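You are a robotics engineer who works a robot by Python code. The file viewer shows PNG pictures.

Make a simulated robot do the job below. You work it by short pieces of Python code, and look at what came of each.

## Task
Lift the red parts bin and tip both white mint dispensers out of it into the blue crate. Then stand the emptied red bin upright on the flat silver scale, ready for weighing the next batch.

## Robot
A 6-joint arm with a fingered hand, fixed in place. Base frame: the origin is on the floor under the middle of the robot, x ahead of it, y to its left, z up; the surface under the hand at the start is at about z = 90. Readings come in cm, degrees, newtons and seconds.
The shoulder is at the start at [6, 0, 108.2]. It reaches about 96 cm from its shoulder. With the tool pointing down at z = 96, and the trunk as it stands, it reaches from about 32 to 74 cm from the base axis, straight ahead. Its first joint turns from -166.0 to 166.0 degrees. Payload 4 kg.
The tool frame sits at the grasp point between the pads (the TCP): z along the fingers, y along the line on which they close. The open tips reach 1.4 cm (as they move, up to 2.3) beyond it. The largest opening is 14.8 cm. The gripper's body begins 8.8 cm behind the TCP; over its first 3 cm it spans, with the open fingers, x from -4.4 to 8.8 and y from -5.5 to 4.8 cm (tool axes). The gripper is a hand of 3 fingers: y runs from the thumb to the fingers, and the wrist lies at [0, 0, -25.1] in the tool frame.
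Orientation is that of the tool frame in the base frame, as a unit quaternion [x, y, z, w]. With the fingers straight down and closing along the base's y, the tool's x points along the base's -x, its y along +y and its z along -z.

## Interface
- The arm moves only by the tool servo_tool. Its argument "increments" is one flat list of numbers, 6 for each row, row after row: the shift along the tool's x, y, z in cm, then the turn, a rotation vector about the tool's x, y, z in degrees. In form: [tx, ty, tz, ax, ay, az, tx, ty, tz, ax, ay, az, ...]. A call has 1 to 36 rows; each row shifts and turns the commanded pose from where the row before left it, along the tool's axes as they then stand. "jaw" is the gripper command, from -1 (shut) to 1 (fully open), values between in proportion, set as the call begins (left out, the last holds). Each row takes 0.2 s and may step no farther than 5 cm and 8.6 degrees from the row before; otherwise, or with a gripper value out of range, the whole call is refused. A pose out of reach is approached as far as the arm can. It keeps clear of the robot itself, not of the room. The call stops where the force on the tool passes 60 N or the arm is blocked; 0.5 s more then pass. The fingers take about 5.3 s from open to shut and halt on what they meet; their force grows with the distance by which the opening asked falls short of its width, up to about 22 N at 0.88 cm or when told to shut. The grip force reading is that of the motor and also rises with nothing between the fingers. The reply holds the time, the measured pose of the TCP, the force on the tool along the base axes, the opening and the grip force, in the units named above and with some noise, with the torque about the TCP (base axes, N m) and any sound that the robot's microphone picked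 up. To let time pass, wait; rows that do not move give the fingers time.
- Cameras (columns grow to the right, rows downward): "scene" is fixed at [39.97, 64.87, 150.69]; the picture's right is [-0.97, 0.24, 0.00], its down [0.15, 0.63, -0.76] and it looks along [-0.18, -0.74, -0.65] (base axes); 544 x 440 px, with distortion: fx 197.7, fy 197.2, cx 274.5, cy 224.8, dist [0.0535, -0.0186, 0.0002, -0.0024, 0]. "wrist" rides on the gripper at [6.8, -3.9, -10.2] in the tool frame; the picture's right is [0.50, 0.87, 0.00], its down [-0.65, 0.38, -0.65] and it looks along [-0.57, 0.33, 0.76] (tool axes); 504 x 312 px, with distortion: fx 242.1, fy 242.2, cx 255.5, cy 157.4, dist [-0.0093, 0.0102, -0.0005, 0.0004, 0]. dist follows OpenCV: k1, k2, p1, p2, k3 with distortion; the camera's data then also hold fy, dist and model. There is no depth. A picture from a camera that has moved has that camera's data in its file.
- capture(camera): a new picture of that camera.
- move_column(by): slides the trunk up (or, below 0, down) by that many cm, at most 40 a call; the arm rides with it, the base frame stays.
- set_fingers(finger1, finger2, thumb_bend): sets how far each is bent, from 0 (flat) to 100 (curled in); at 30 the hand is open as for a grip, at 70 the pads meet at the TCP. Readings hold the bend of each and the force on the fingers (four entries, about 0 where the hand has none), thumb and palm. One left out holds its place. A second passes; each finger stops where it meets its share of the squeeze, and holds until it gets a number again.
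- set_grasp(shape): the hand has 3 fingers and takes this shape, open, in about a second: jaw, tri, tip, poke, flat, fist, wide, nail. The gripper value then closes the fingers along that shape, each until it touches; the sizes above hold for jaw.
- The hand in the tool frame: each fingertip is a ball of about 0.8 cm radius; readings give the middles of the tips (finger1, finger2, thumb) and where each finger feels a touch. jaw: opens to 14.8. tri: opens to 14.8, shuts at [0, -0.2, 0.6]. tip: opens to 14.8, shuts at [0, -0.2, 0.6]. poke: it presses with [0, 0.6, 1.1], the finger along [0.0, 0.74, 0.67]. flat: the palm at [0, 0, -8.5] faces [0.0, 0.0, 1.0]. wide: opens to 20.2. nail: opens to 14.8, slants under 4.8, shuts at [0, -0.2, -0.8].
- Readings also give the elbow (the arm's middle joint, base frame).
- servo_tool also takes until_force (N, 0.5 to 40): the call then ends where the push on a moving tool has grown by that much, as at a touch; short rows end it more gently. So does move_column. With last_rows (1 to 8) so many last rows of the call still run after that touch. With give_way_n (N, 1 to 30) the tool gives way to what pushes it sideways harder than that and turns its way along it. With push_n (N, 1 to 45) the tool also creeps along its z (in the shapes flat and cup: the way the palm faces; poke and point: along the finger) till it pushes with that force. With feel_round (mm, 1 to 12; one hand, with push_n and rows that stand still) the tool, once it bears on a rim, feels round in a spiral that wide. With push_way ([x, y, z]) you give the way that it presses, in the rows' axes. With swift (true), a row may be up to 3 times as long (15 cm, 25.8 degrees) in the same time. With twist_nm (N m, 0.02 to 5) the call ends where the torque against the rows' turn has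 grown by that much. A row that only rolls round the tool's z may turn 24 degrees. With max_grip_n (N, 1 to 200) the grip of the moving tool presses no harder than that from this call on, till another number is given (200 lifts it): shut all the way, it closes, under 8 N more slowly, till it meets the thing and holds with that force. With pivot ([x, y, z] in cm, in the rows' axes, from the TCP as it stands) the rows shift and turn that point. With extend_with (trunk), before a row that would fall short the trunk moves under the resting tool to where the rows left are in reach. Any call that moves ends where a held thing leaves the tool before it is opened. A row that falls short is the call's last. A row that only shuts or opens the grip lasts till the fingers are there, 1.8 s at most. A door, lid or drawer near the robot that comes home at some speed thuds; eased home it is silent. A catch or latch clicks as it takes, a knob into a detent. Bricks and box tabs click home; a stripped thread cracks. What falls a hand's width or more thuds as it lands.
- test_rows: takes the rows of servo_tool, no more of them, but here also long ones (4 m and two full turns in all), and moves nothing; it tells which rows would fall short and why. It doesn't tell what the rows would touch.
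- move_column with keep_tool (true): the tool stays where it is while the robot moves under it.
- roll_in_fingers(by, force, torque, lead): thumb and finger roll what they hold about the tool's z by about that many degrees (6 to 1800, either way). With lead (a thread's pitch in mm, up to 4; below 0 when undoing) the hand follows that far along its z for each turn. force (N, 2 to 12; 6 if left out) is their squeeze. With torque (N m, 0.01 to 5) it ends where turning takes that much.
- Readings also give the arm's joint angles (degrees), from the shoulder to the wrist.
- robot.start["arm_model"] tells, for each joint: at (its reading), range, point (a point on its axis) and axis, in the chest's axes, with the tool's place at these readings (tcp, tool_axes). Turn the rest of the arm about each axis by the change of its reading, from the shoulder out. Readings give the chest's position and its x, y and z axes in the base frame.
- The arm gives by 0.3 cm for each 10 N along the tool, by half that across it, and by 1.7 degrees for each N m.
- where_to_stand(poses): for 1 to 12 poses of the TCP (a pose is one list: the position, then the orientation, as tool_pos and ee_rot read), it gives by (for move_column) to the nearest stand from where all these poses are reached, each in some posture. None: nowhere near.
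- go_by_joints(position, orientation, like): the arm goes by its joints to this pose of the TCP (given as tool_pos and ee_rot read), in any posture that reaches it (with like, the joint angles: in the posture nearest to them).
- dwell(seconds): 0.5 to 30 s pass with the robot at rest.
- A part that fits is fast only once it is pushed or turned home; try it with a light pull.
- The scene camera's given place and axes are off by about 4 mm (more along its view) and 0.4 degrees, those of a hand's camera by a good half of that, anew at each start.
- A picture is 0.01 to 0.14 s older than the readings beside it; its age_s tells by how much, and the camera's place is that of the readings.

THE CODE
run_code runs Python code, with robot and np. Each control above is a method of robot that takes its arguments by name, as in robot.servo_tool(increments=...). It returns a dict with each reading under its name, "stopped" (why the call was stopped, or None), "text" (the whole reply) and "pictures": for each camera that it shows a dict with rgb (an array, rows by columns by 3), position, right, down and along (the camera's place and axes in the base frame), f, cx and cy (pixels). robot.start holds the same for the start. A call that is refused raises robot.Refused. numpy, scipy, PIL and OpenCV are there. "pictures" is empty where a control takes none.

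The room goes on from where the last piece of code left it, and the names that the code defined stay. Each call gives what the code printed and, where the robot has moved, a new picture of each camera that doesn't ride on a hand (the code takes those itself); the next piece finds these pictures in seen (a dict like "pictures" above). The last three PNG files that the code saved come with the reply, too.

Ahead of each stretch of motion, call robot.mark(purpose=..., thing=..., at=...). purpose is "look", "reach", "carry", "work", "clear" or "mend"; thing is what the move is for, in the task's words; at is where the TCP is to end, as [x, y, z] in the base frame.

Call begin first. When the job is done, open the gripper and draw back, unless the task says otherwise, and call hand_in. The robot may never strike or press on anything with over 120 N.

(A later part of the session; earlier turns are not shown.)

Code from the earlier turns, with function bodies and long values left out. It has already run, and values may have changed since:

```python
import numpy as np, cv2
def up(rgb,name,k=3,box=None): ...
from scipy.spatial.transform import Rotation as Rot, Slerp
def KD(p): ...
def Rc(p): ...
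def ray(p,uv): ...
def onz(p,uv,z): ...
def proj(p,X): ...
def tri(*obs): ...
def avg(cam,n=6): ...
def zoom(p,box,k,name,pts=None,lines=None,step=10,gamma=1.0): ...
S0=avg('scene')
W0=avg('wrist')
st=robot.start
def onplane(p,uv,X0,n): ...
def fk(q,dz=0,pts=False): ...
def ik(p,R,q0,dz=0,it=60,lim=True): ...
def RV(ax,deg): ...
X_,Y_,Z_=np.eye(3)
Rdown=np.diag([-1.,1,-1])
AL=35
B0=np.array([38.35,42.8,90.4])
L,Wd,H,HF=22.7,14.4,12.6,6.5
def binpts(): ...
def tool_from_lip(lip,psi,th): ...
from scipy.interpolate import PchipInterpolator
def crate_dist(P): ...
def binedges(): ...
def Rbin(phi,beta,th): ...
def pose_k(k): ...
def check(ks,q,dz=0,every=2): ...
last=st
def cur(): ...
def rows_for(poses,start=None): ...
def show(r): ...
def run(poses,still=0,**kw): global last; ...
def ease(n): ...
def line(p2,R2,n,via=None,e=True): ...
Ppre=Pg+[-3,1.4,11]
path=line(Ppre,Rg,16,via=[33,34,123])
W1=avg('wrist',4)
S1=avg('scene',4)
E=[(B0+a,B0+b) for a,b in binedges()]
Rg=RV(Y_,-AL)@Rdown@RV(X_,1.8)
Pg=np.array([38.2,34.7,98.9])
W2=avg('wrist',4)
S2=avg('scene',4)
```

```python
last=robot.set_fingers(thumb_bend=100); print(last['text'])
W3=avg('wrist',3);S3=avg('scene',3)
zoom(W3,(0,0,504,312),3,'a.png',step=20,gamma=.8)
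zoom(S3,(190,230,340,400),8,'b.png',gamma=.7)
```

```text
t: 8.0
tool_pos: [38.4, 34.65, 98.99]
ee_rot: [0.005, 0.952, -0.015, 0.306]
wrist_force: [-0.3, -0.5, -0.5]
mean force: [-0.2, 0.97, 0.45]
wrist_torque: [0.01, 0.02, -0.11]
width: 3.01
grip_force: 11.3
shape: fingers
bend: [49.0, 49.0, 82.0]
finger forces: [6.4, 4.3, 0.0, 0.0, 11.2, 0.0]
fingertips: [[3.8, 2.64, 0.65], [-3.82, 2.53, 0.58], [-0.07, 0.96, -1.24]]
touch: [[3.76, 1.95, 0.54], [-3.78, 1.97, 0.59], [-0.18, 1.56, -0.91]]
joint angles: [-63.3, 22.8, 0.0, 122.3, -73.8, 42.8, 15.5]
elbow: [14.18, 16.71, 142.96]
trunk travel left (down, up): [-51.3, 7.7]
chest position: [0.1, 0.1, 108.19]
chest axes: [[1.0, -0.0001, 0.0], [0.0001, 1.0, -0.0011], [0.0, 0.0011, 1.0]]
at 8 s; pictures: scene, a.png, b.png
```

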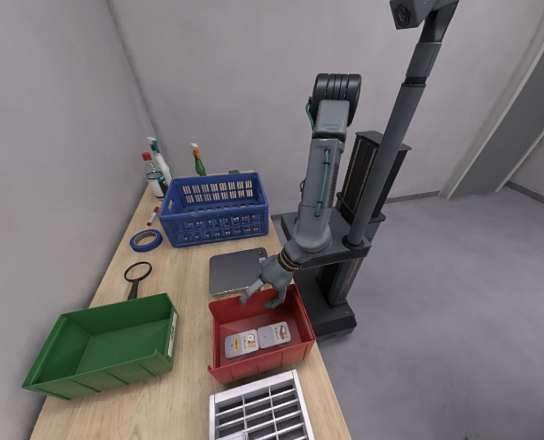

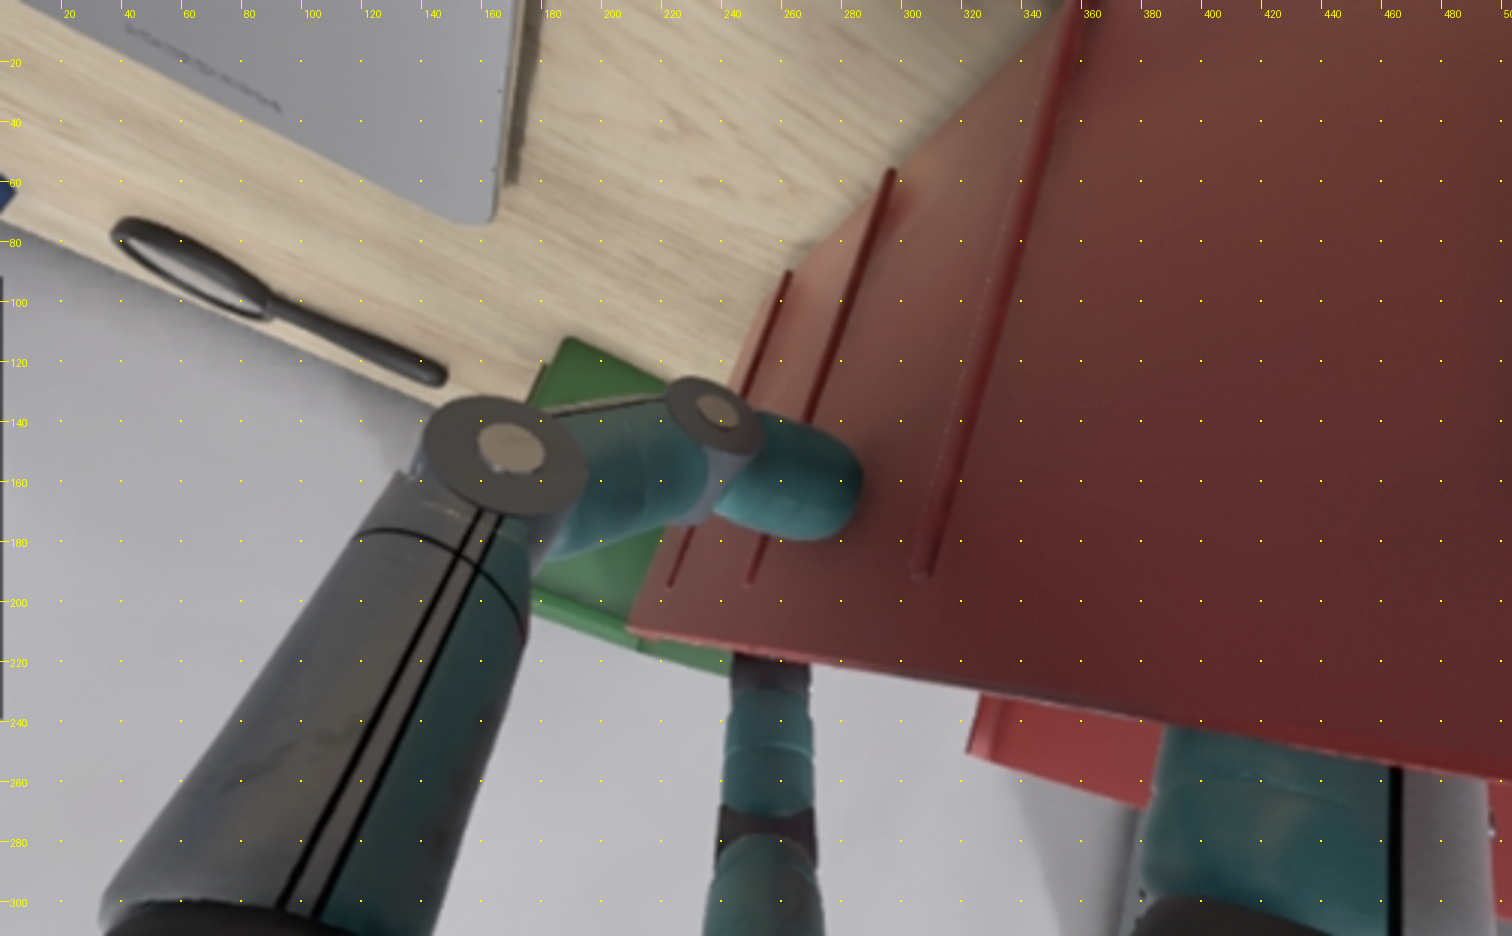

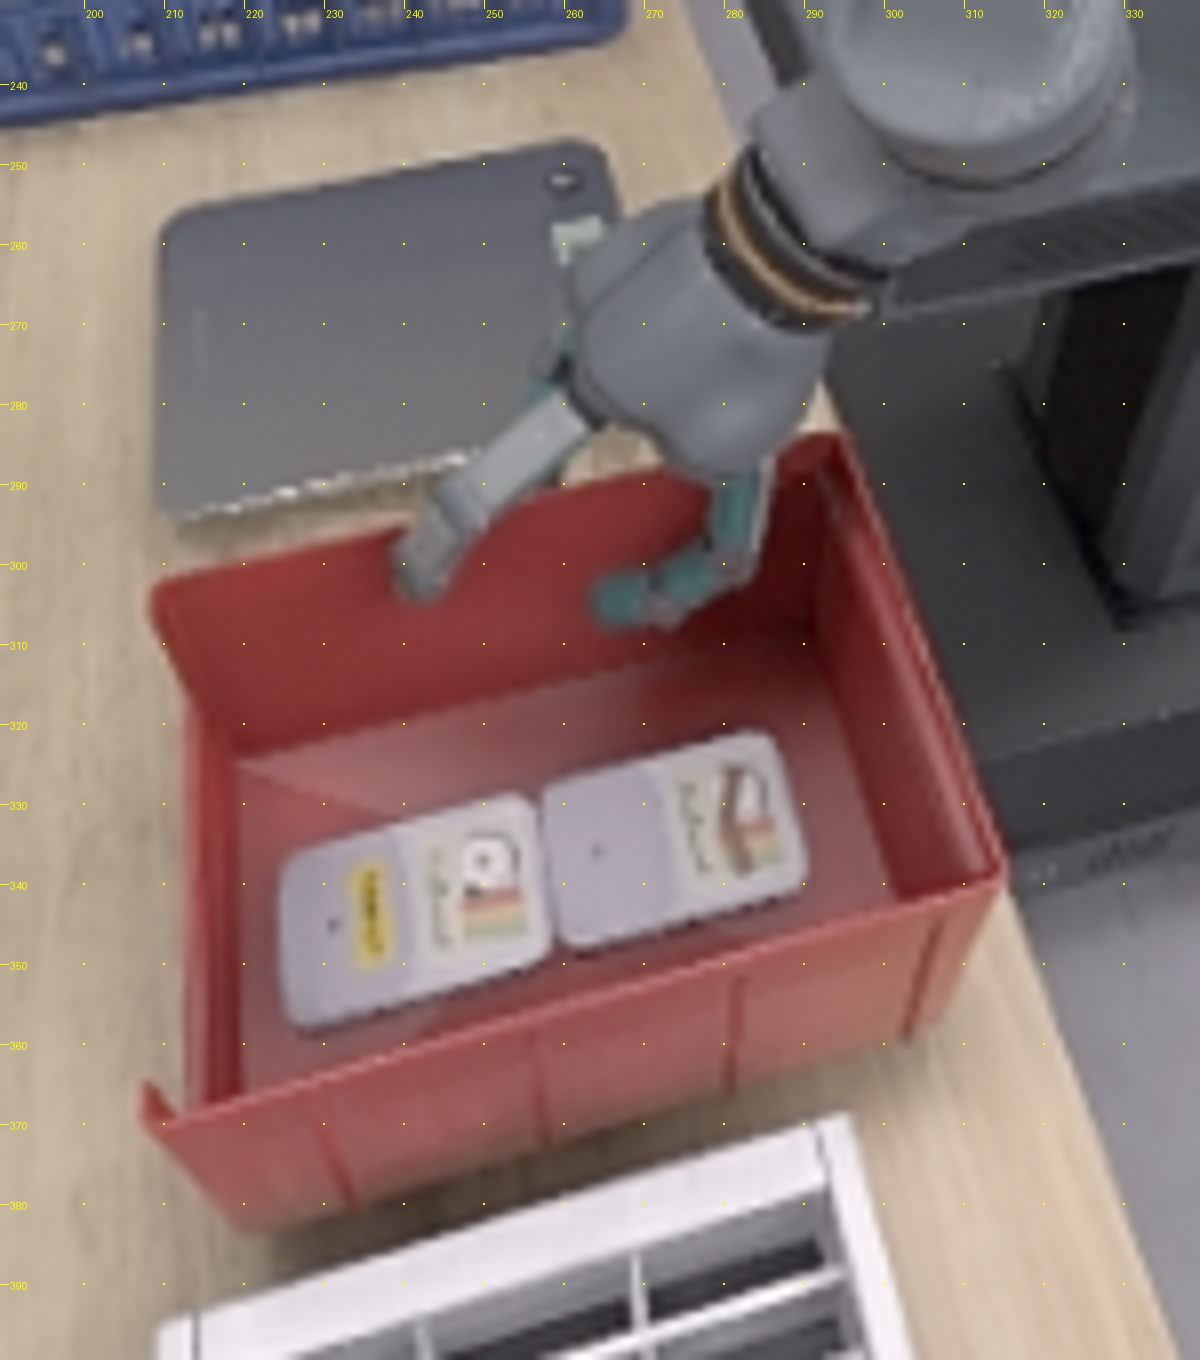

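```python
last=robot.set_fingers(finger1=56,finger2=56); print(last['text'])
W3=avg('wrist',3);S3=avg('scene',3)
zoom(W3,(0,0,504,312),3,'a.png',step=20,gamma=.8)
zoom(S3,(190,230,340,400),8,'b.png',gamma=.7)
```

```text
t: 9.0
tool_pos: [38.27, 34.76, 98.98]
ee_rot: [0.006, 0.952, -0.014, 0.305]
wrist_force: [-0.7, -0.4, 1.2]
mean force: [-0.33, -0.27, 1.25]
wrist_torque: [0.12, 0.0, -0.03]
width: 2.9
grip_force: 19.8
shape: fingers
bend: [49.0, 49.0, 84.0]
finger forces: [10.6, 8.6, 0.0, 0.0, 19.7, 0.1]
fingertips: [[3.63, 2.59, 0.7], [-3.76, 2.81, 0.71], [-0.06, 1.31, -1.26]]
touch: [[3.64, 2.27, 0.72], [-3.84, 2.32, 0.67], [0.12, 1.8, -0.97]]
joint angles: [-63.4, 22.7, 0.0, 122.4, -73.8, 42.9, 15.6]
elbow: [14.36, 16.84, 142.88]
trunk travel left (down, up): [-51.3, 7.7]
chest position: [0.08, 0.09, 108.19]
chest axes: [[1.0, 0.0, 0.0002], [0.0, 1.0, -0.0011], [-0.0002, 0.0011, 1.0]]
at 9 s; pictures: scene, a.png, b.png
```

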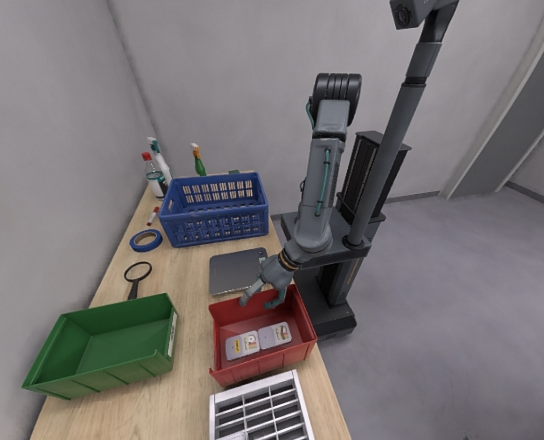

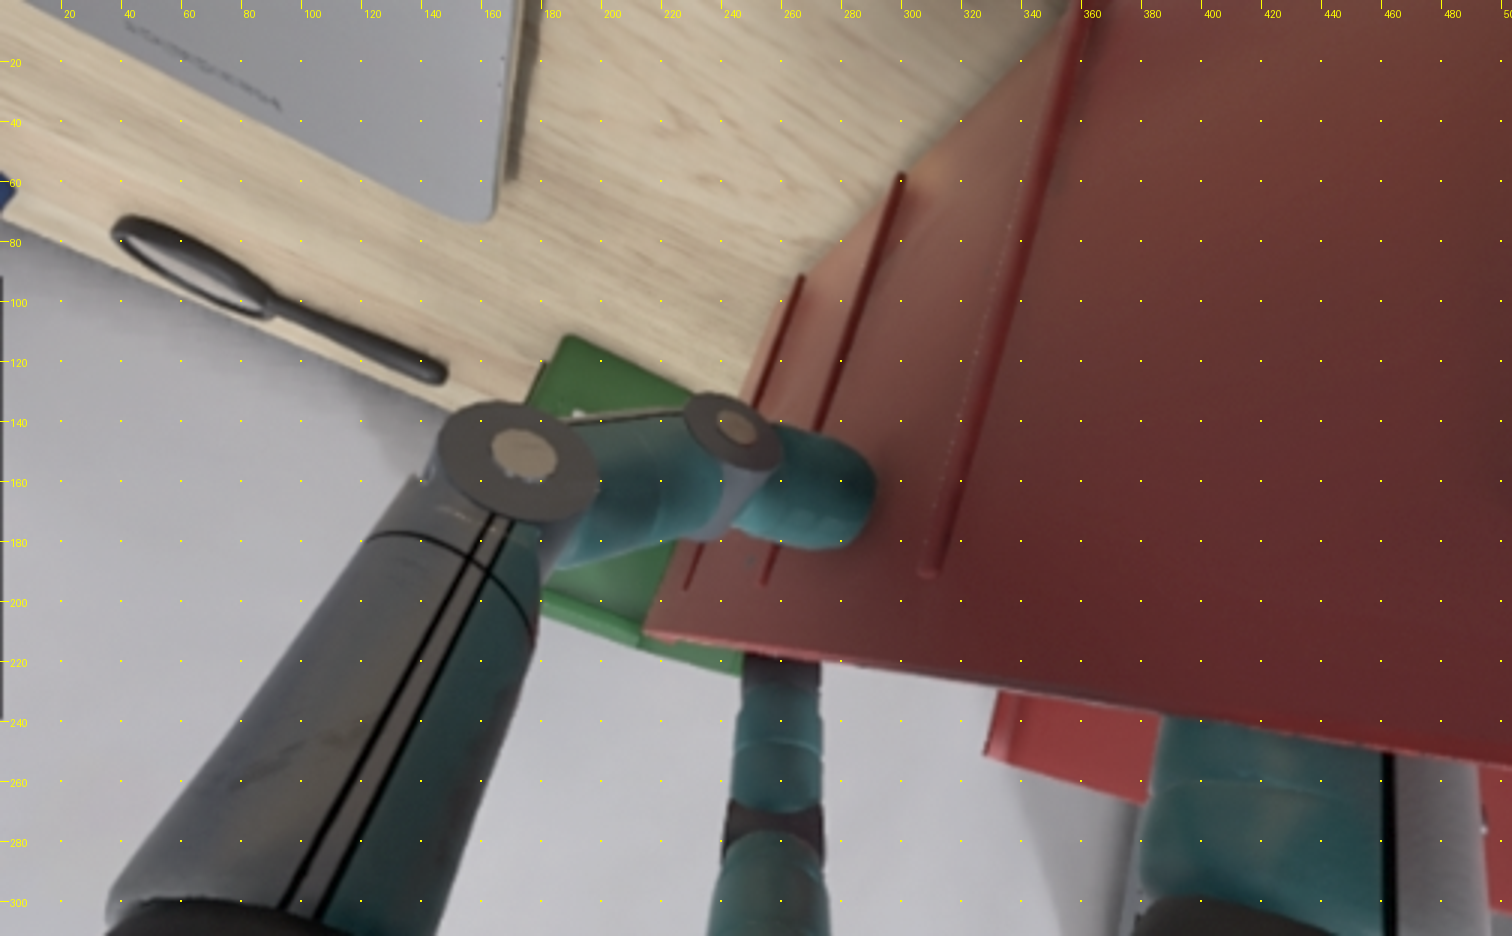

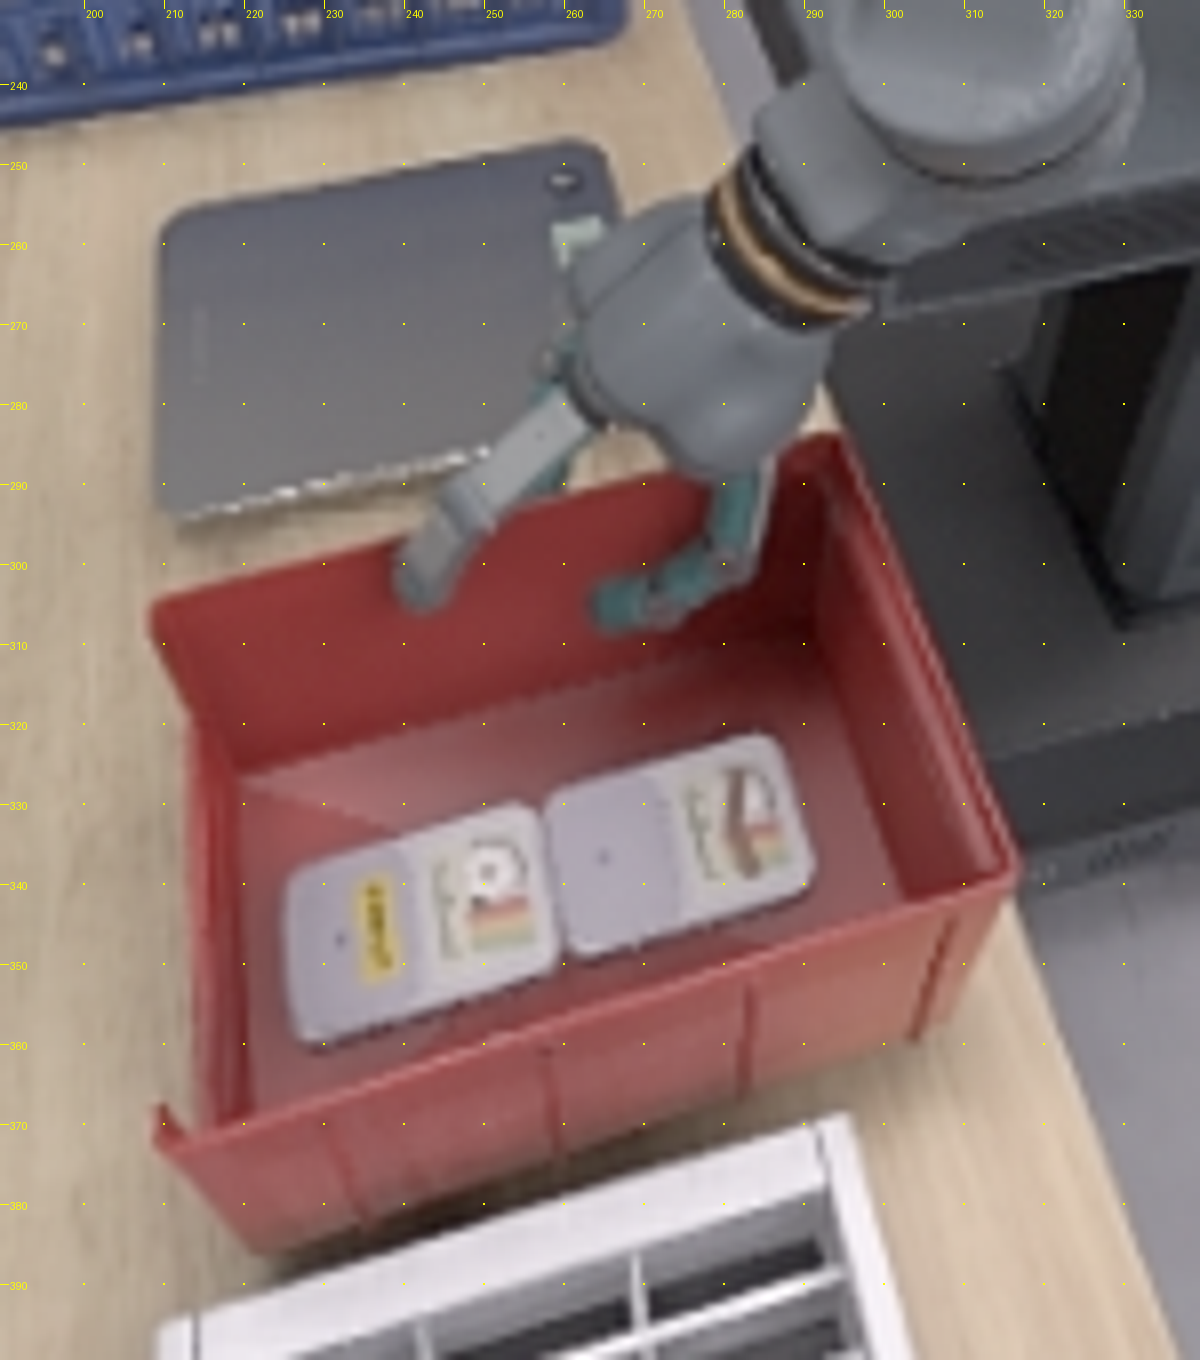

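```python
pG,RG_=cur()
tgt=pG+[0.5,-1,8]
robot.mark(purpose='carry',thing='red parts bin',at=tgt.tolist())
run(line(tgt,RG_,8,via=pG+[0,0,4]))
W4=avg('wrist',3);S4=avg('scene',3)
zoom(W4,(0,0,504,312),3,'a.png',step=20,gamma=.8)
zoom(S4,(180,210,340,400),8,'b.png',gamma=.7)
```

```text
rows 8 max 1.49 0.0
t: 11.0
tool_pos: [38.66, 33.57, 106.97]
ee_rot: [0.004, 0.953, -0.02, 0.301]
wrist_force: [-0.7, -0.4, -3.5]
wrist_torque: [-0.29, -0.02, -0.03]
width: 2.51
grip_force: 17.9
shape: fingers
bend: [52.0, 51.0, 86.0]
finger forces: [7.6, 10.5, 0.0, 0.0, 17.4, 0.2]
fingertips: [[3.32, 2.18, 0.54], [-3.19, 2.92, 0.71], [-0.05, 1.17, -1.21]]
touch: [[4.78, 2.1, -5.2], [-3.46, 2.46, 0.3], [0.49, 1.79, -0.55]]
joint angles: [-62.0, 14.1, 0.0, 117.3, -62.5, 51.4, -6.2]
elbow: [12.1, 11.35, 145.28]
joints allow a turn about the tool's z of: [170.0, -160.0]
trunk travel left (down, up): [-51.3, 7.7]
chest position: [0.1, 0.1, 108.19]
chest axes: [[1.0, 0.0, 0.0], [0.0, 1.0, -0.0011], [0.0, 0.0011, 1.0]]
at 11 s; pictures: scene, a.png, b.png
```

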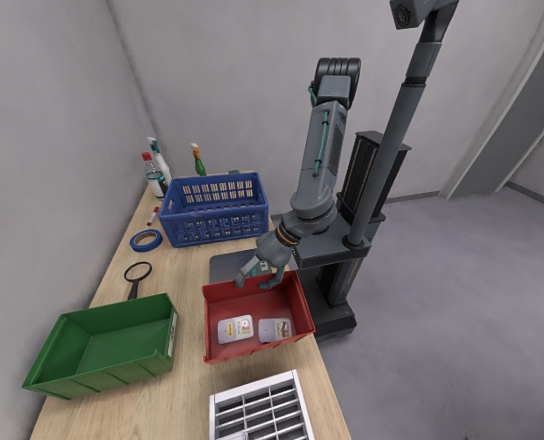

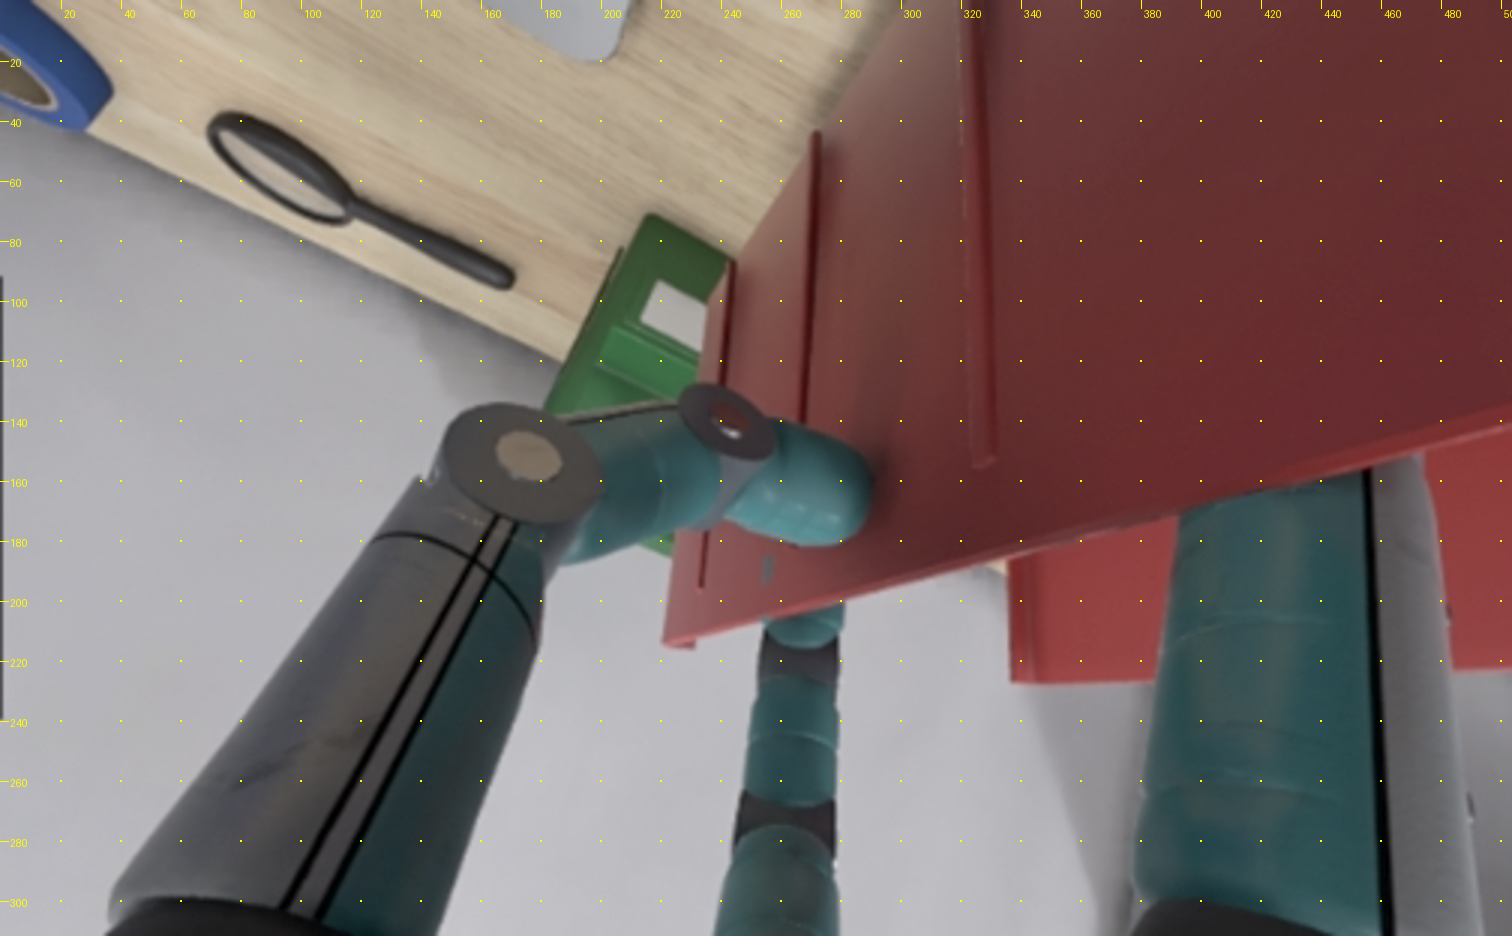

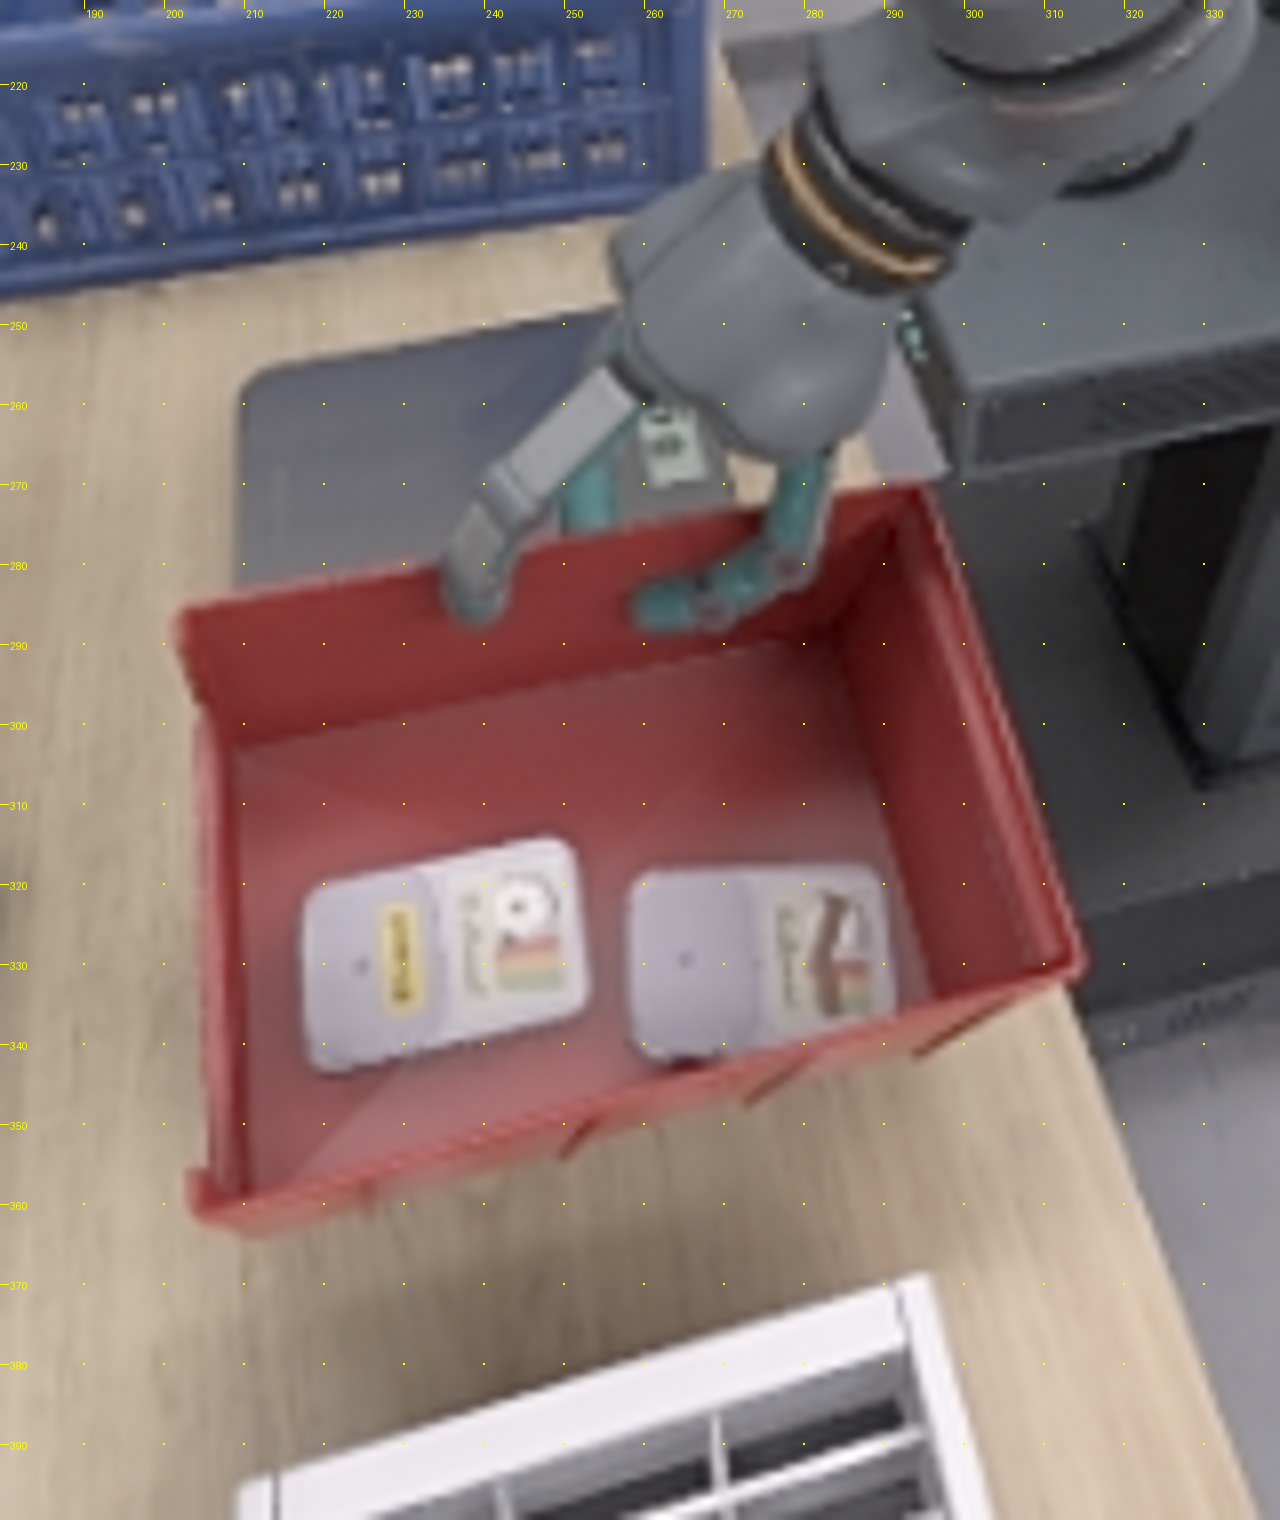

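```python
from scipy.optimize import least_squares
# model points (bin frame, origin bottom centre), made consistent with first pictures
B0=np.array([38.35,42.8,90.0]); H=12.6
obs0={'rb-':((294.3,283.5),102.8),'rb+':((314.5,339),102.8),'rf-':((209.5,301.5),102.8),'rf+':((208.5,369),102.8),'fb-':((290.5,306.7),90.9),'ff-':((219.5,323.7),90.9),'bf+':((220,383),90.2)}
MS={k:onz(S0,uv,z)-B0 for k,(uv,z) in obs0.items()}
print(MS)
def fit(S,ob,x0,W=None,wob=None):
    def res(x):
        R=Rot.from_rotvec(np.radians(x[3:])).as_matrix()
        r=[(proj(S,x[:3]+R@MS[k])[0]-uv) for k,uv in ob.items()]
        if W is not None:
            for m,uv in wob:
                if len(m)==2:
                    o,d=ray(W,uv);a=x[:3]+R@np.array(m[0]);b=x[:3]+R@np.array(m[1]);n=np.cross(d,b-a);r.append([3*(a-o)@n/np.linalg.norm(n)])
                else: r.append(.3*(proj(W,x[:3]+R@np.array(m))[0]-uv))
        return np.concatenate(r)
    s=least_squares(res,x0); print('fit',s.x,'res',s.fun.round(1)); return s.x[:3],Rot.from_rotvec(np.radians(s.x[3:])).as_matrix()
rim=([-11,-7.2,12.6],[11,-7.2,12.6])
o4,Rb4=fit(S4,{'rb-':(294.5,269.7),'rb+':(314.5,331),'rf-':(202.5,286),'rf+':(204.5,361.5),'fb-':(283.5,287.5),'ff-':(208.5,303),'bf+':(211,364)},np.r_[B0+[0,-3,6],0,0,0],W4,[([11.3,-7.2,12.6],(221,214.5)),([11.3,7.2,12.6],(341,227)),(rim,(500,142.5)),(rim,(340,185))])
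p,R=cur()
for t in last['fingertips']+[[4.78, 2.1, -5.2], [-3.46, 2.46, 0.3], [0.49, 1.79, -0.55]]: print(Rb4.T@(p+R@np.array(t)-o4))
print('low',(o4+binpts()@Rb4.T))
W5=avg('wrist',3)
zoom(W5,(0,0,504,312),3,'a.png',step=20,gamma=.8,lines=[(o4+Rb4@a,o4+Rb4@b) for a,b in binedges()])
print(np.abs(W5['rgb'].astype(float)-W4['rgb']).mean())
```

```text
{'rb-': array([-11.25,  -7.11,  12.8 ]), 'rb+': array([-11.18,   7.19,  12.8 ]), 'rf-': array([11.34, -7.43, 12.8 ]), 'rf+': array([11.33,  7.06, 12.8 ]), 'fb-': array([-10.69,  -6.8 ,   0.9 ]), 'ff-': array([10.87, -7.01,  0.9 ]), 'bf+': array([11.18,  6.64,  0.2 ])}
fit [ 39.75  39.6   95.44 -13.77  -6.1    1.72] res [-0.1  0.2 -0.1 -0.3 -0.5 -0.4  0.   0.3  0.2  0.5  0.5 -0.1 -0.2 -0.2 -0.3  0.   0.8 -0.1 -0.   0.1]
[-2.67 -5.9   8.25]
[ 3.13 -6.1  11.28]
[-0.64 -7.64 11.12]
[-6.74 -6.6  12.49]
[ 3.14 -6.65 11.67]
[-0.76 -6.85 10.43]
low [[ 28.59  32.13  96.01]
 [ 27.22  35.11 108.18]
 [ 28.34  46.11  92.57]
 [ 26.97  49.09 104.74]
 [ 51.15  33.09  98.32]
 [ 49.78  36.07 110.49]
 [ 50.91  47.07  94.87]
 [ 49.54  50.05 107.04]]
2.4310028320444985
at 11 s; pictures: a.png
```

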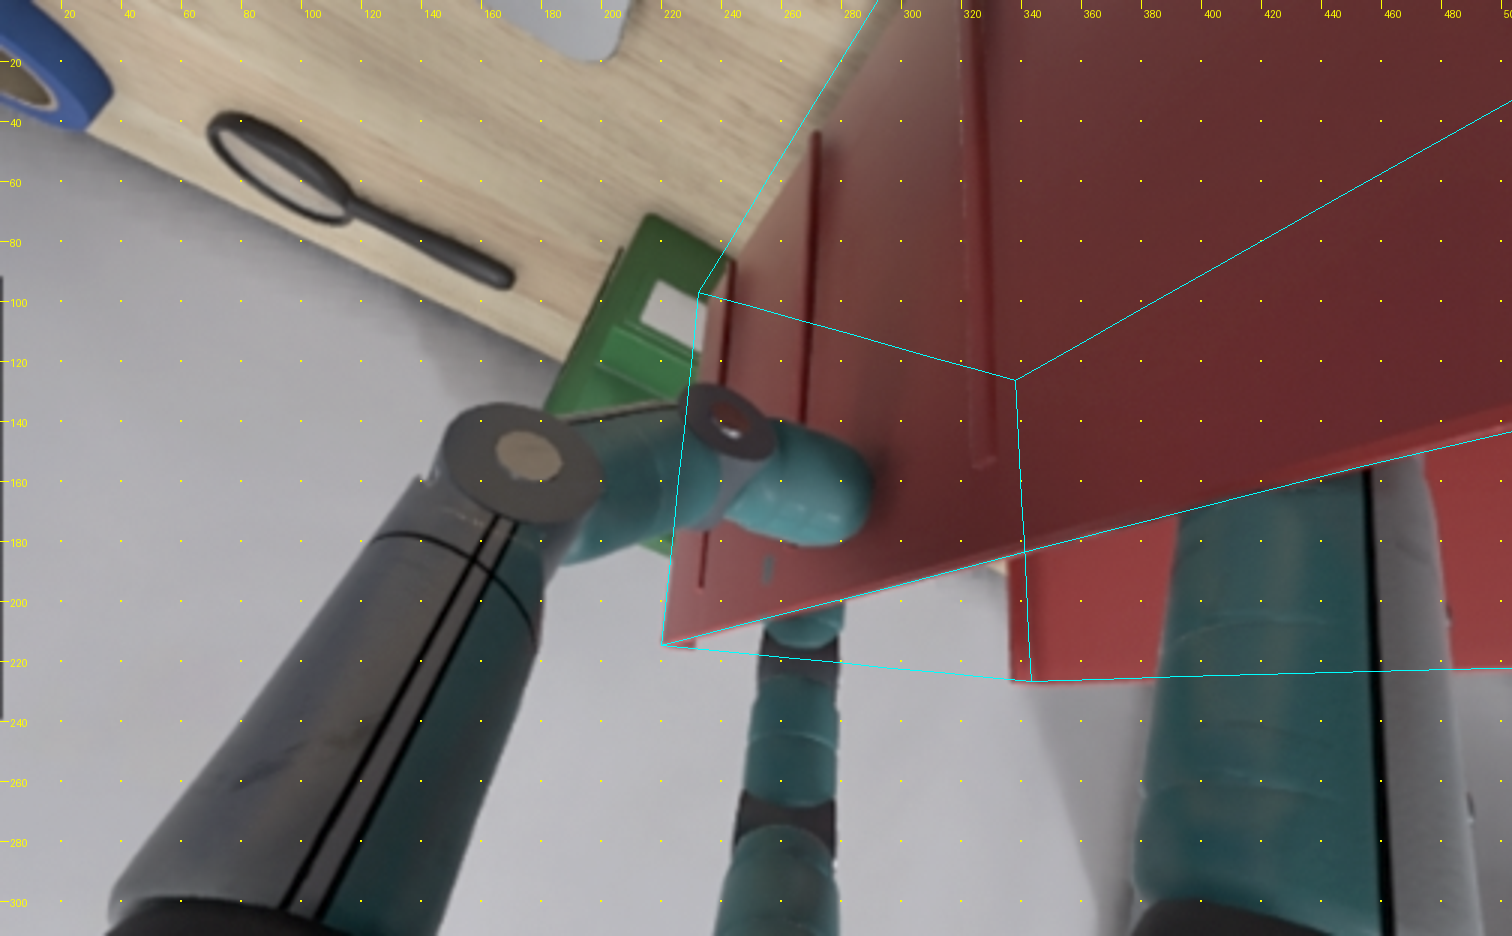

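```python
last=robot.dwell(seconds=1.5); print(last['text'])
W6=avg('wrist',4)
def edge_v(W,u,v0,v1):
    c=W['rgb'][v0:v1,u-1:u+2,1].astype(float).mean(1); g=np.abs(np.diff(c)); i=g.argmax(); lo=max(i-2,0); w=g[lo:i+3]; return v0+.5+(np.arange(lo,lo+len(w))*w).sum()/w.sum()
for W in (W4,W5,W6): print([round(edge_v(W,*a),2) for a in [(240,200,220),(300,180,205),(320,178,200),(360,215,240),(495,210,235)]])
```

```text
t: 12.5
tool_pos: [38.66, 33.57, 106.95]
ee_rot: [0.005, 0.953, -0.02, 0.302]
wrist_force: [-0.2, -0.6, -4.0]
mean force: [-0.05, -0.12, -3.78]
wrist_torque: [-0.28, 0.0, -0.01]
width: 2.47
grip_force: 17.4
shape: fingers
bend: [52.0, 51.0, 86.0]
finger forces: [7.5, 10.6, 0.0, 0.0, 17.5, 0.0]
fingertips: [[3.32, 2.18, 0.54], [-3.19, 2.92, 0.71], [0.02, 1.2, -1.11]]
touch: [[4.86, 2.03, -5.35], [-3.55, 2.55, 0.31], [0.46, 1.85, -0.46]]
joint angles: [-62.0, 14.1, 0.0, 117.3, -62.6, 51.5, -6.1]
elbow: [12.1, 11.35, 145.28]
trunk travel left (down, up): [-51.3, 7.7]
chest position: [0.1, 0.11, 108.19]
chest axes: [[1.0, 0.0, 0.0], [0.0, 1.0, -0.0012], [0.0, 0.0012, 1.0]]
[np.float64(210.06), np.float64(194.48), np.float64(189.41), np.float64(227.23), np.float64(222.63)]
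[np.float64(210.06), np.float64(194.49), np.float64(189.39), np.float64(227.25), np.float64(222.63)]
[np.float64(210.04), np.float64(194.4), np.float64(189.36), np.float64(227.0), np.float64(222.31)]
at 12 s; pictures: scene
```

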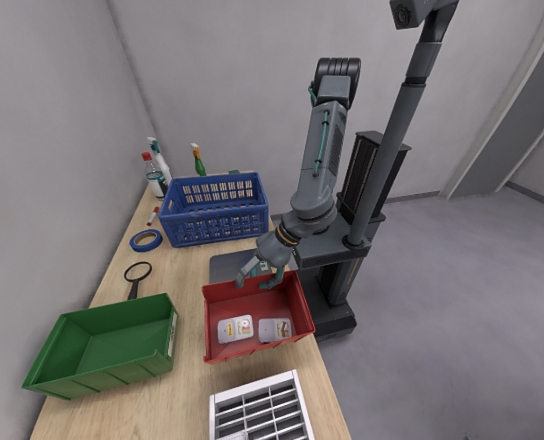

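```python
p,R=cur(); gB=Rb4.T@(p-o4); RgB=Rb4.T@R; LIP=np.array([L/2,0,7.0])
def k_of(o,Rb):
    a,b,c=Rot.from_matrix(Rb).as_euler('ZYZ',degrees=True); return np.r_[o+Rb@LIP,a,-c,b]
k0=k_of(o4,Rb4); print(k0,gB)
def t2k(t):  # tcp-based key -> lip-based key
    Rb=Rbin(*t[3:]); return np.r_[t[:3]+Rb@(LIP-gB),t[3:]]
def k2t(k): return np.r_[pose_k(k)[0],k[3:]]
from scipy.interpolate import CubicSpline
tk=np.array([k2t(k0),[41,28,117,108,104,16],[45,14,126,92,86,19],[48,-6,129,78,68,26],[51,-19,130,84,54,46],[53,-19,129,104,36,72]])
tt=np.array([0,7,13,20,28,36.])
sp=CubicSpline(tt,tk,bc_type='clamped')
ks=[t2k(t) for t in sp(np.arange(1,37))]
q=check(ks,np.array(last['joint angles']))
keys=np.array([ks[-1],[51,-19,111,118,16,93],[50,-19,106,125,4,110],[50,-19,106,126,0,122],[50,-19,111,126,0,135]])
check(PchipInterpolator(np.arange(5),keys)(np.linspace(0,4,17)),q)
path=[pose_k(k)[:2] for k in ks]; rw=rows_for(path); print(np.linalg.norm(rw[:,:3],axis=1),np.linalg.norm(rw[:,3:],axis=1))
print(robot.test_rows(increments=[float(x) for x in rw.ravel()])['text'])
```

```text
[ 50.27  41.74 103.36 114.74 113.02  15.06] [-0.17 -8.59  9.81]
[ 50.  42. 104. 115. 113.  15.] [-62.  14. 117. -62.  52.  -6.] 0.0 tcp [ 39.  33. 107.] wr [ 24.  34. 128.] bin 31.2 low 92.9 hand 29.3 fa 33.4 cam 27.0
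[ 51.  41. 106. 114. 111.  15.] [-61.  11. 116. -60.  54. -13.] 0.0 tcp [ 39.  33. 109.] wr [ 25.  34. 130.] bin 30.2 low 95.1 hand 29.1 fa 33.9 cam 26.7
[ 51.  39. 109. 111. 108.  15.] [-58.   8. 114. -57.  58. -23.] 0.0 tcp [ 40.  31. 113.] wr [ 26.  32. 134.] bin 28.3 low 98.6 hand 28.8 fa 34.8 cam 26.2
[ 52.  36. 113. 108. 104.  16.] [-54.   3. 111. -53.  62. -36.] 0.0 tcp [ 41.  28. 117.] wr [ 27.  29. 138.] bin 25.2 low 102.6 hand 28.4 fa 35.7 cam 25.9
[ 53.  33. 116. 103.  99.  17.] [-48.  -0. 108. -50.  67. -49.] 0.0 tcp [ 42.  24. 121.] wr [ 29.  26. 142.] bin 21.5 low 106.3 hand 27.7 fa 36.6 cam 25.7
[ 55.  28. 119.  98.  92.  18.] [-41.  -3. 105. -46.  71. -63.] 0.0 tcp [ 44.  19. 124.] wr [ 31.  21. 145.] bin 17.8 low 109.4 hand 27.0 fa 37.4 cam 25.6
[ 56.  22. 120.  92.  86.  19.] [-31.  -5. 102. -43.  74. -77.] 0.0 tcp [ 45.  14. 126.] wr [ 33.  16. 148.] bin 14.6 low 111.3 hand 26.2 fa 38.0 cam 25.9
[ 56.  16. 121.  87.  80.  20.] [-21.  -6.  99. -39.  76. -91.] 0.0 tcp [ 46.   8. 127.] wr [ 35.  11. 150.] bin 12.9 low 112.1 hand 25.5 fa 38.4 cam 26.5
[ 57.  10. 121.  82.  75.  22.] [ -11.   -6.   97.  -35.   78. -105.] 0.0 tcp [ 47.   2. 128.] wr [ 36.   6. 151.] bin 11.1 low 112.3 hand 25.3 fa 38.8 cam 27.6
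[ 57.   5. 121.  79.  70.  25.] [  -1.   -4.   94.  -33.   80. -118.] 0.0 tcp [ 48.  -3. 129.] wr [ 38.   1. 152.] bin 8.8 low 112.1 hand 25.7 fa 39.2 cam 29.2
[ 57.  -0. 121.  77.  66.  28.] [   6.   -2.   90.  -33.   82. -128.] 0.0 tcp [ 48.  -8. 129.] wr [ 39.  -4. 152.] bin 6.2 low 111.7 hand 26.6 fa 39.5 cam 31.1
[ 58.  -5. 121.  77.  63.  31.] [  11.    1.   86.  -34.   85. -138.] 0.0 tcp [ 49. -13. 130.] wr [ 41.  -7. 153.] bin 4.9 low 111.2 hand 27.8 fa 39.6 cam 32.5
[ 57.  -8. 120.  78.  60.  36.] [  14.    4.   83.  -37.   86. -146.] 0.0 tcp [ 50. -16. 130.] wr [ 42.  -9. 153.] bin 6.3 low 110.5 hand 28.9 fa 39.4 cam 32.9
[ 57. -11. 119.  82.  56.  42.] [  15.    6.   80.  -41.   86. -154.] 0.0 tcp [ 51. -18. 130.] wr [ 44. -10. 153.] bin 8.7 low 109.6 hand 29.6 fa 39.1 cam 33.4
[ 55. -13. 117.  87.  51.  50.] [  13.    7.   80.  -45.   85. -162.] 0.0 tcp [ 51. -19. 130.] wr [ 45.  -9. 152.] bin 9.9 low 108.6 hand 29.1 fa 38.6 cam 34.1
[ 54. -15. 116.  93.  45.  59.] [  11.    7.   83.  -51.   81. -168.] 0.0 tcp [ 52. -20. 130.] wr [ 45.  -7. 150.] bin 9.7 low 108.0 hand 28.6 fa 38.1 cam 34.8
[ 53. -16. 115. 100.  40.  67.] [   8.    6.   87.  -56.   77. -171.] 0.0 tcp [ 53. -19. 129.] wr [ 45.  -5. 149.] bin 7.2 low 108.0 hand 27.4 fa 36.5 cam 35.3
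[ 52. -17. 115. 103.  36.  71.] [   6.    6.   91.  -60.   74. -171.] 0.0 tcp [ 53. -19. 129.] wr [ 45.  -4. 147.] bin 5.6 low 108.2 hand 26.6 fa 35.1 cam 35.5
[ 52. -17. 114. 104.  36.  72.] [   5.    5.   91.  -61.   74. -171.] 0.0 tcp [ 53. -19. 129.] wr [ 45.  -4. 147.] bin 5.4 low 108.3 hand 26.5 fa 34.9 cam 35.6
[ 52. -17. 114. 104.  36.  72.] [   5.    5.   91.  -61.   74. -171.] 0.0 tcp [ 53. -19. 129.] wr [ 45.  -4. 147.] bin 5.4 low 108.3 hand 26.5 fa 34.9 cam 35.6
[ 52. -18. 113. 112.  25.  83.] [  -2.    6.   99.  -76.   72. -169.] 0.0 tcp [ 54. -16. 127.] wr [ 45.   1. 142.] bin 3.4 low 109.1 hand 22.6 fa 30.1 cam 34.0
[ 51. -19. 111. 118.  16.  93.] [  -9.    7.  110.  -92.   74. -160.] 0.0 tcp [ 54. -14. 124.] wr [ 44.   6. 136.] bin 3.1 low 108.7 hand 17.6 fa 24.2 cam 28.9
[ 50. -19. 108. 122.   9. 102.] [ -16.   12.  121. -108.   81. -149.] 0.0 tcp [ 53. -11. 120.] wr [ 42.  10. 128.] bin 2.1 low 105.7 hand 11.4 fa 17.6 cam 22.6
[ 50. -19. 106. 125.   4. 110.] [ -20.   19.  127. -119.   92. -142.] 0.0 tcp [ 52.  -9. 116.] wr [ 41.  13. 121.] bin 1.6 low 103.6 hand 6.6 fa 13.0 cam 17.7
[ 50. -19. 106. 126.   1. 116.] [ -22.   24.  128. -125.  102. -140.] 0.0 tcp [ 52.  -8. 115.] wr [ 41.  14. 117.] bin 2.6 low 103.4 hand 4.5 fa 11.4 cam 15.6
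[ 50. -19. 106. 126.   0. 122.] [ -24.   29.  129. -130.  111. -139.] 0.0 tcp [ 52.  -7. 114.] wr [ 40.  15. 113.] bin 3.2 low 103.0 hand 2.7 fa 10.4 cam 13.8
[ 50. -19. 108. 126.   0. 128.] [ -25.   32.  130. -137.  120. -140.] 0.0 tcp [ 51.  -6. 115.] wr [ 40.  16. 111.] bin 4.9 low 104.1 hand 2.3 fa 10.0 cam 13.6
[ 50. -19. 111. 126.   0. 135.] [ -25.   33.  130. -145.  131. -145.] 0.0 tcp [ 51.  -6. 117.] wr [ 40.  16. 111.] bin 7.3 low 107.0 hand 3.7 fa 10.0 cam 14.9
[0.34 0.95 1.45 1.87 2.18 2.42 2.58 2.69 2.79 2.87 2.94 2.99 3.02 3.04 3.05 3.04 2.99 2.92 2.8  2.65 2.47 2.27 2.05 1.82 1.59 1.34 1.08 0.82 0.59 0.44 0.38
 0.36 0.35 0.31 0.22 0.09] [0.09 0.25 0.38 0.5  0.6  0.69 0.77 0.85 0.94 1.02 1.1  1.16 1.21 1.25 1.29 1.35 1.42 1.5  1.61 1.74 1.9  2.15 2.5  2.95 3.51 4.17 4.93 5.77 6.6  7.06 7.07
 6.65 5.83 4.63 3.05 1.1 ]
every row is in reach
fingertips at the last pose, as now bent (base frame): [[50.1, -21.5, 128.6], [52.5, -16.3, 125.2], [52.0, -18.0, 128.9]]
at 12 s; pictures: scene
```

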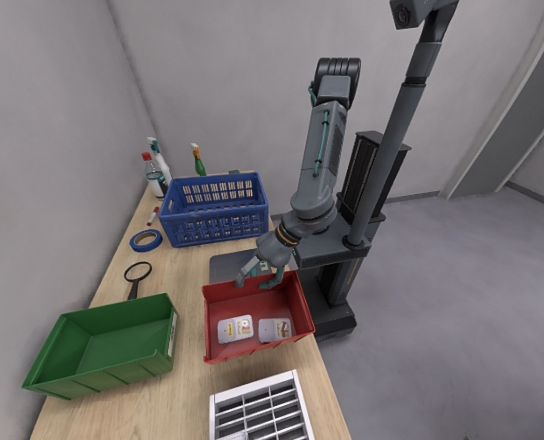

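```python
tk=np.array([k2t(k0),[41,28,117,108,104,16],[44.5,14,126,92,86,19],[47,-5,129,80,70,24],[49,-18,130,82,58,40],[50.5,-20,130,95,49,62]])
sp=CubicSpline(tt,tk,bc_type='clamped')
ks=[t2k(t) for t in sp(np.arange(1,37))]
q=check(ks,np.array(last['joint angles']),every=5)
path=[pose_k(k)[:2] for k in ks]
robot.mark(purpose='carry',thing='red parts bin',at=path[-1][0].tolist())
run(path)
W7=avg('wrist',3);S7=avg('scene',3)
def binpose():
    p,R=cur(); Rb=R@RgB.T; return p-Rb@gB,Rb
def E_(o,Rb): return [(o+Rb@a,o+Rb@b) for a,b in binedges()]
zoom(W7,(0,0,504,312),3,'a.png',step=20,gamma=.8,lines=E_(*binpose()))
zoom(S7,(150,80,290,250),8,'b.png',gamma=.7,lines=E_(*binpose()))
```

```text
[ 50.  42. 104. 115. 113.  15.] [-62.  14. 117. -62.  52.  -6.] 0.0 tcp [ 39.  33. 107.] wr [ 24.  34. 128.] bin 31.2 low 92.9 hand 29.3 fa 33.4 cam 27.0
[ 52.  38. 111. 110. 106.  16.] [-56.   5. 112. -55.  60. -29.] 0.0 tcp [ 40.  30. 115.] wr [ 26.  31. 136.] bin 26.9 low 100.6 hand 28.6 fa 35.2 cam 26.0
[ 54.  28. 119.  97.  92.  18.] [-41.  -4. 105. -46.  71. -63.] 0.0 tcp [ 43.  19. 124.] wr [ 31.  21. 145.] bin 17.7 low 109.4 hand 26.9 fa 37.4 cam 25.6
[ 56.  14. 122.  85.  78.  21.] [-16.  -8.  99. -37.  77. -97.] 0.0 tcp [ 46.   6. 128.] wr [ 35.   8. 150.] bin 12.3 low 112.5 hand 25.4 fa 38.6 cam 26.9
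[ 57.   1. 121.  79.  68.  25.] [   6.   -4.   93.  -30.   81. -128.] 0.0 tcp [ 47.  -7. 129.] wr [ 38.  -3. 152.] bin 7.4 low 112.2 hand 26.4 fa 39.5 cam 30.3
[ 56.  -8. 120.  80.  61.  34.] [  16.    2.   85.  -34.   85. -148.] 0.0 tcp [ 48. -16. 130.] wr [ 41. -10. 153.] bin 6.1 low 110.8 hand 29.0 fa 39.6 cam 32.5
[ 54. -13. 118.  88.  53.  51.] [  14.    4.   85.  -45.   81. -160.] 0.0 tcp [ 50. -20. 130.] wr [ 43.  -9. 152.] bin 10.1 low 108.7 hand 29.1 fa 38.9 cam 34.1
[ 53. -16. 116.  95.  49.  62.] [  10.    3.   90.  -52.   75. -161.] 0.0 tcp [ 50. -20. 130.] wr [ 42.  -7. 150.] bin 8.8 low 108.2 hand 28.6 fa 37.6 cam 34.9
rows 36 max 2.96 4.98
t: 21.0
tool_pos: [50.76, -20.02, 129.74]
ee_rot: [-0.388, 0.861, -0.326, 0.045]
wrist_force: [-0.4, -0.8, -3.4]
wrist_torque: [0.02, -0.22, 0.02]
width: 2.55
grip_force: 17.7
shape: fingers
bend: [51.0, 51.0, 86.0]
finger forces: [10.5, 8.0, 0.1, 0.1, 16.7, 0.0]
fingertips: [[3.4, 2.57, 0.67], [-3.26, 2.71, 0.75], [-0.05, 1.21, -1.2]]
touch: [[3.38, 2.05, 0.55], [-3.29, 2.16, 0.62], [0.36, 1.81, -0.58]]
joint angles: [10.6, 3.1, 0.0, 89.6, -51.6, 74.2, -161.5]
elbow: [12.03, -0.88, 147.2]
joints allow a turn about the tool's z of: [330.0, -10.0]
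trunk travel left (down, up): [-51.3, 7.7]
chest position: [0.02, 0.1, 108.19]
chest axes: [[1.0, 0.0, -0.0002], [0.0, 1.0, -0.0002], [0.0002, 0.0002, 1.0]]
at 21 s; pictures: scene, a.png, b.png
```

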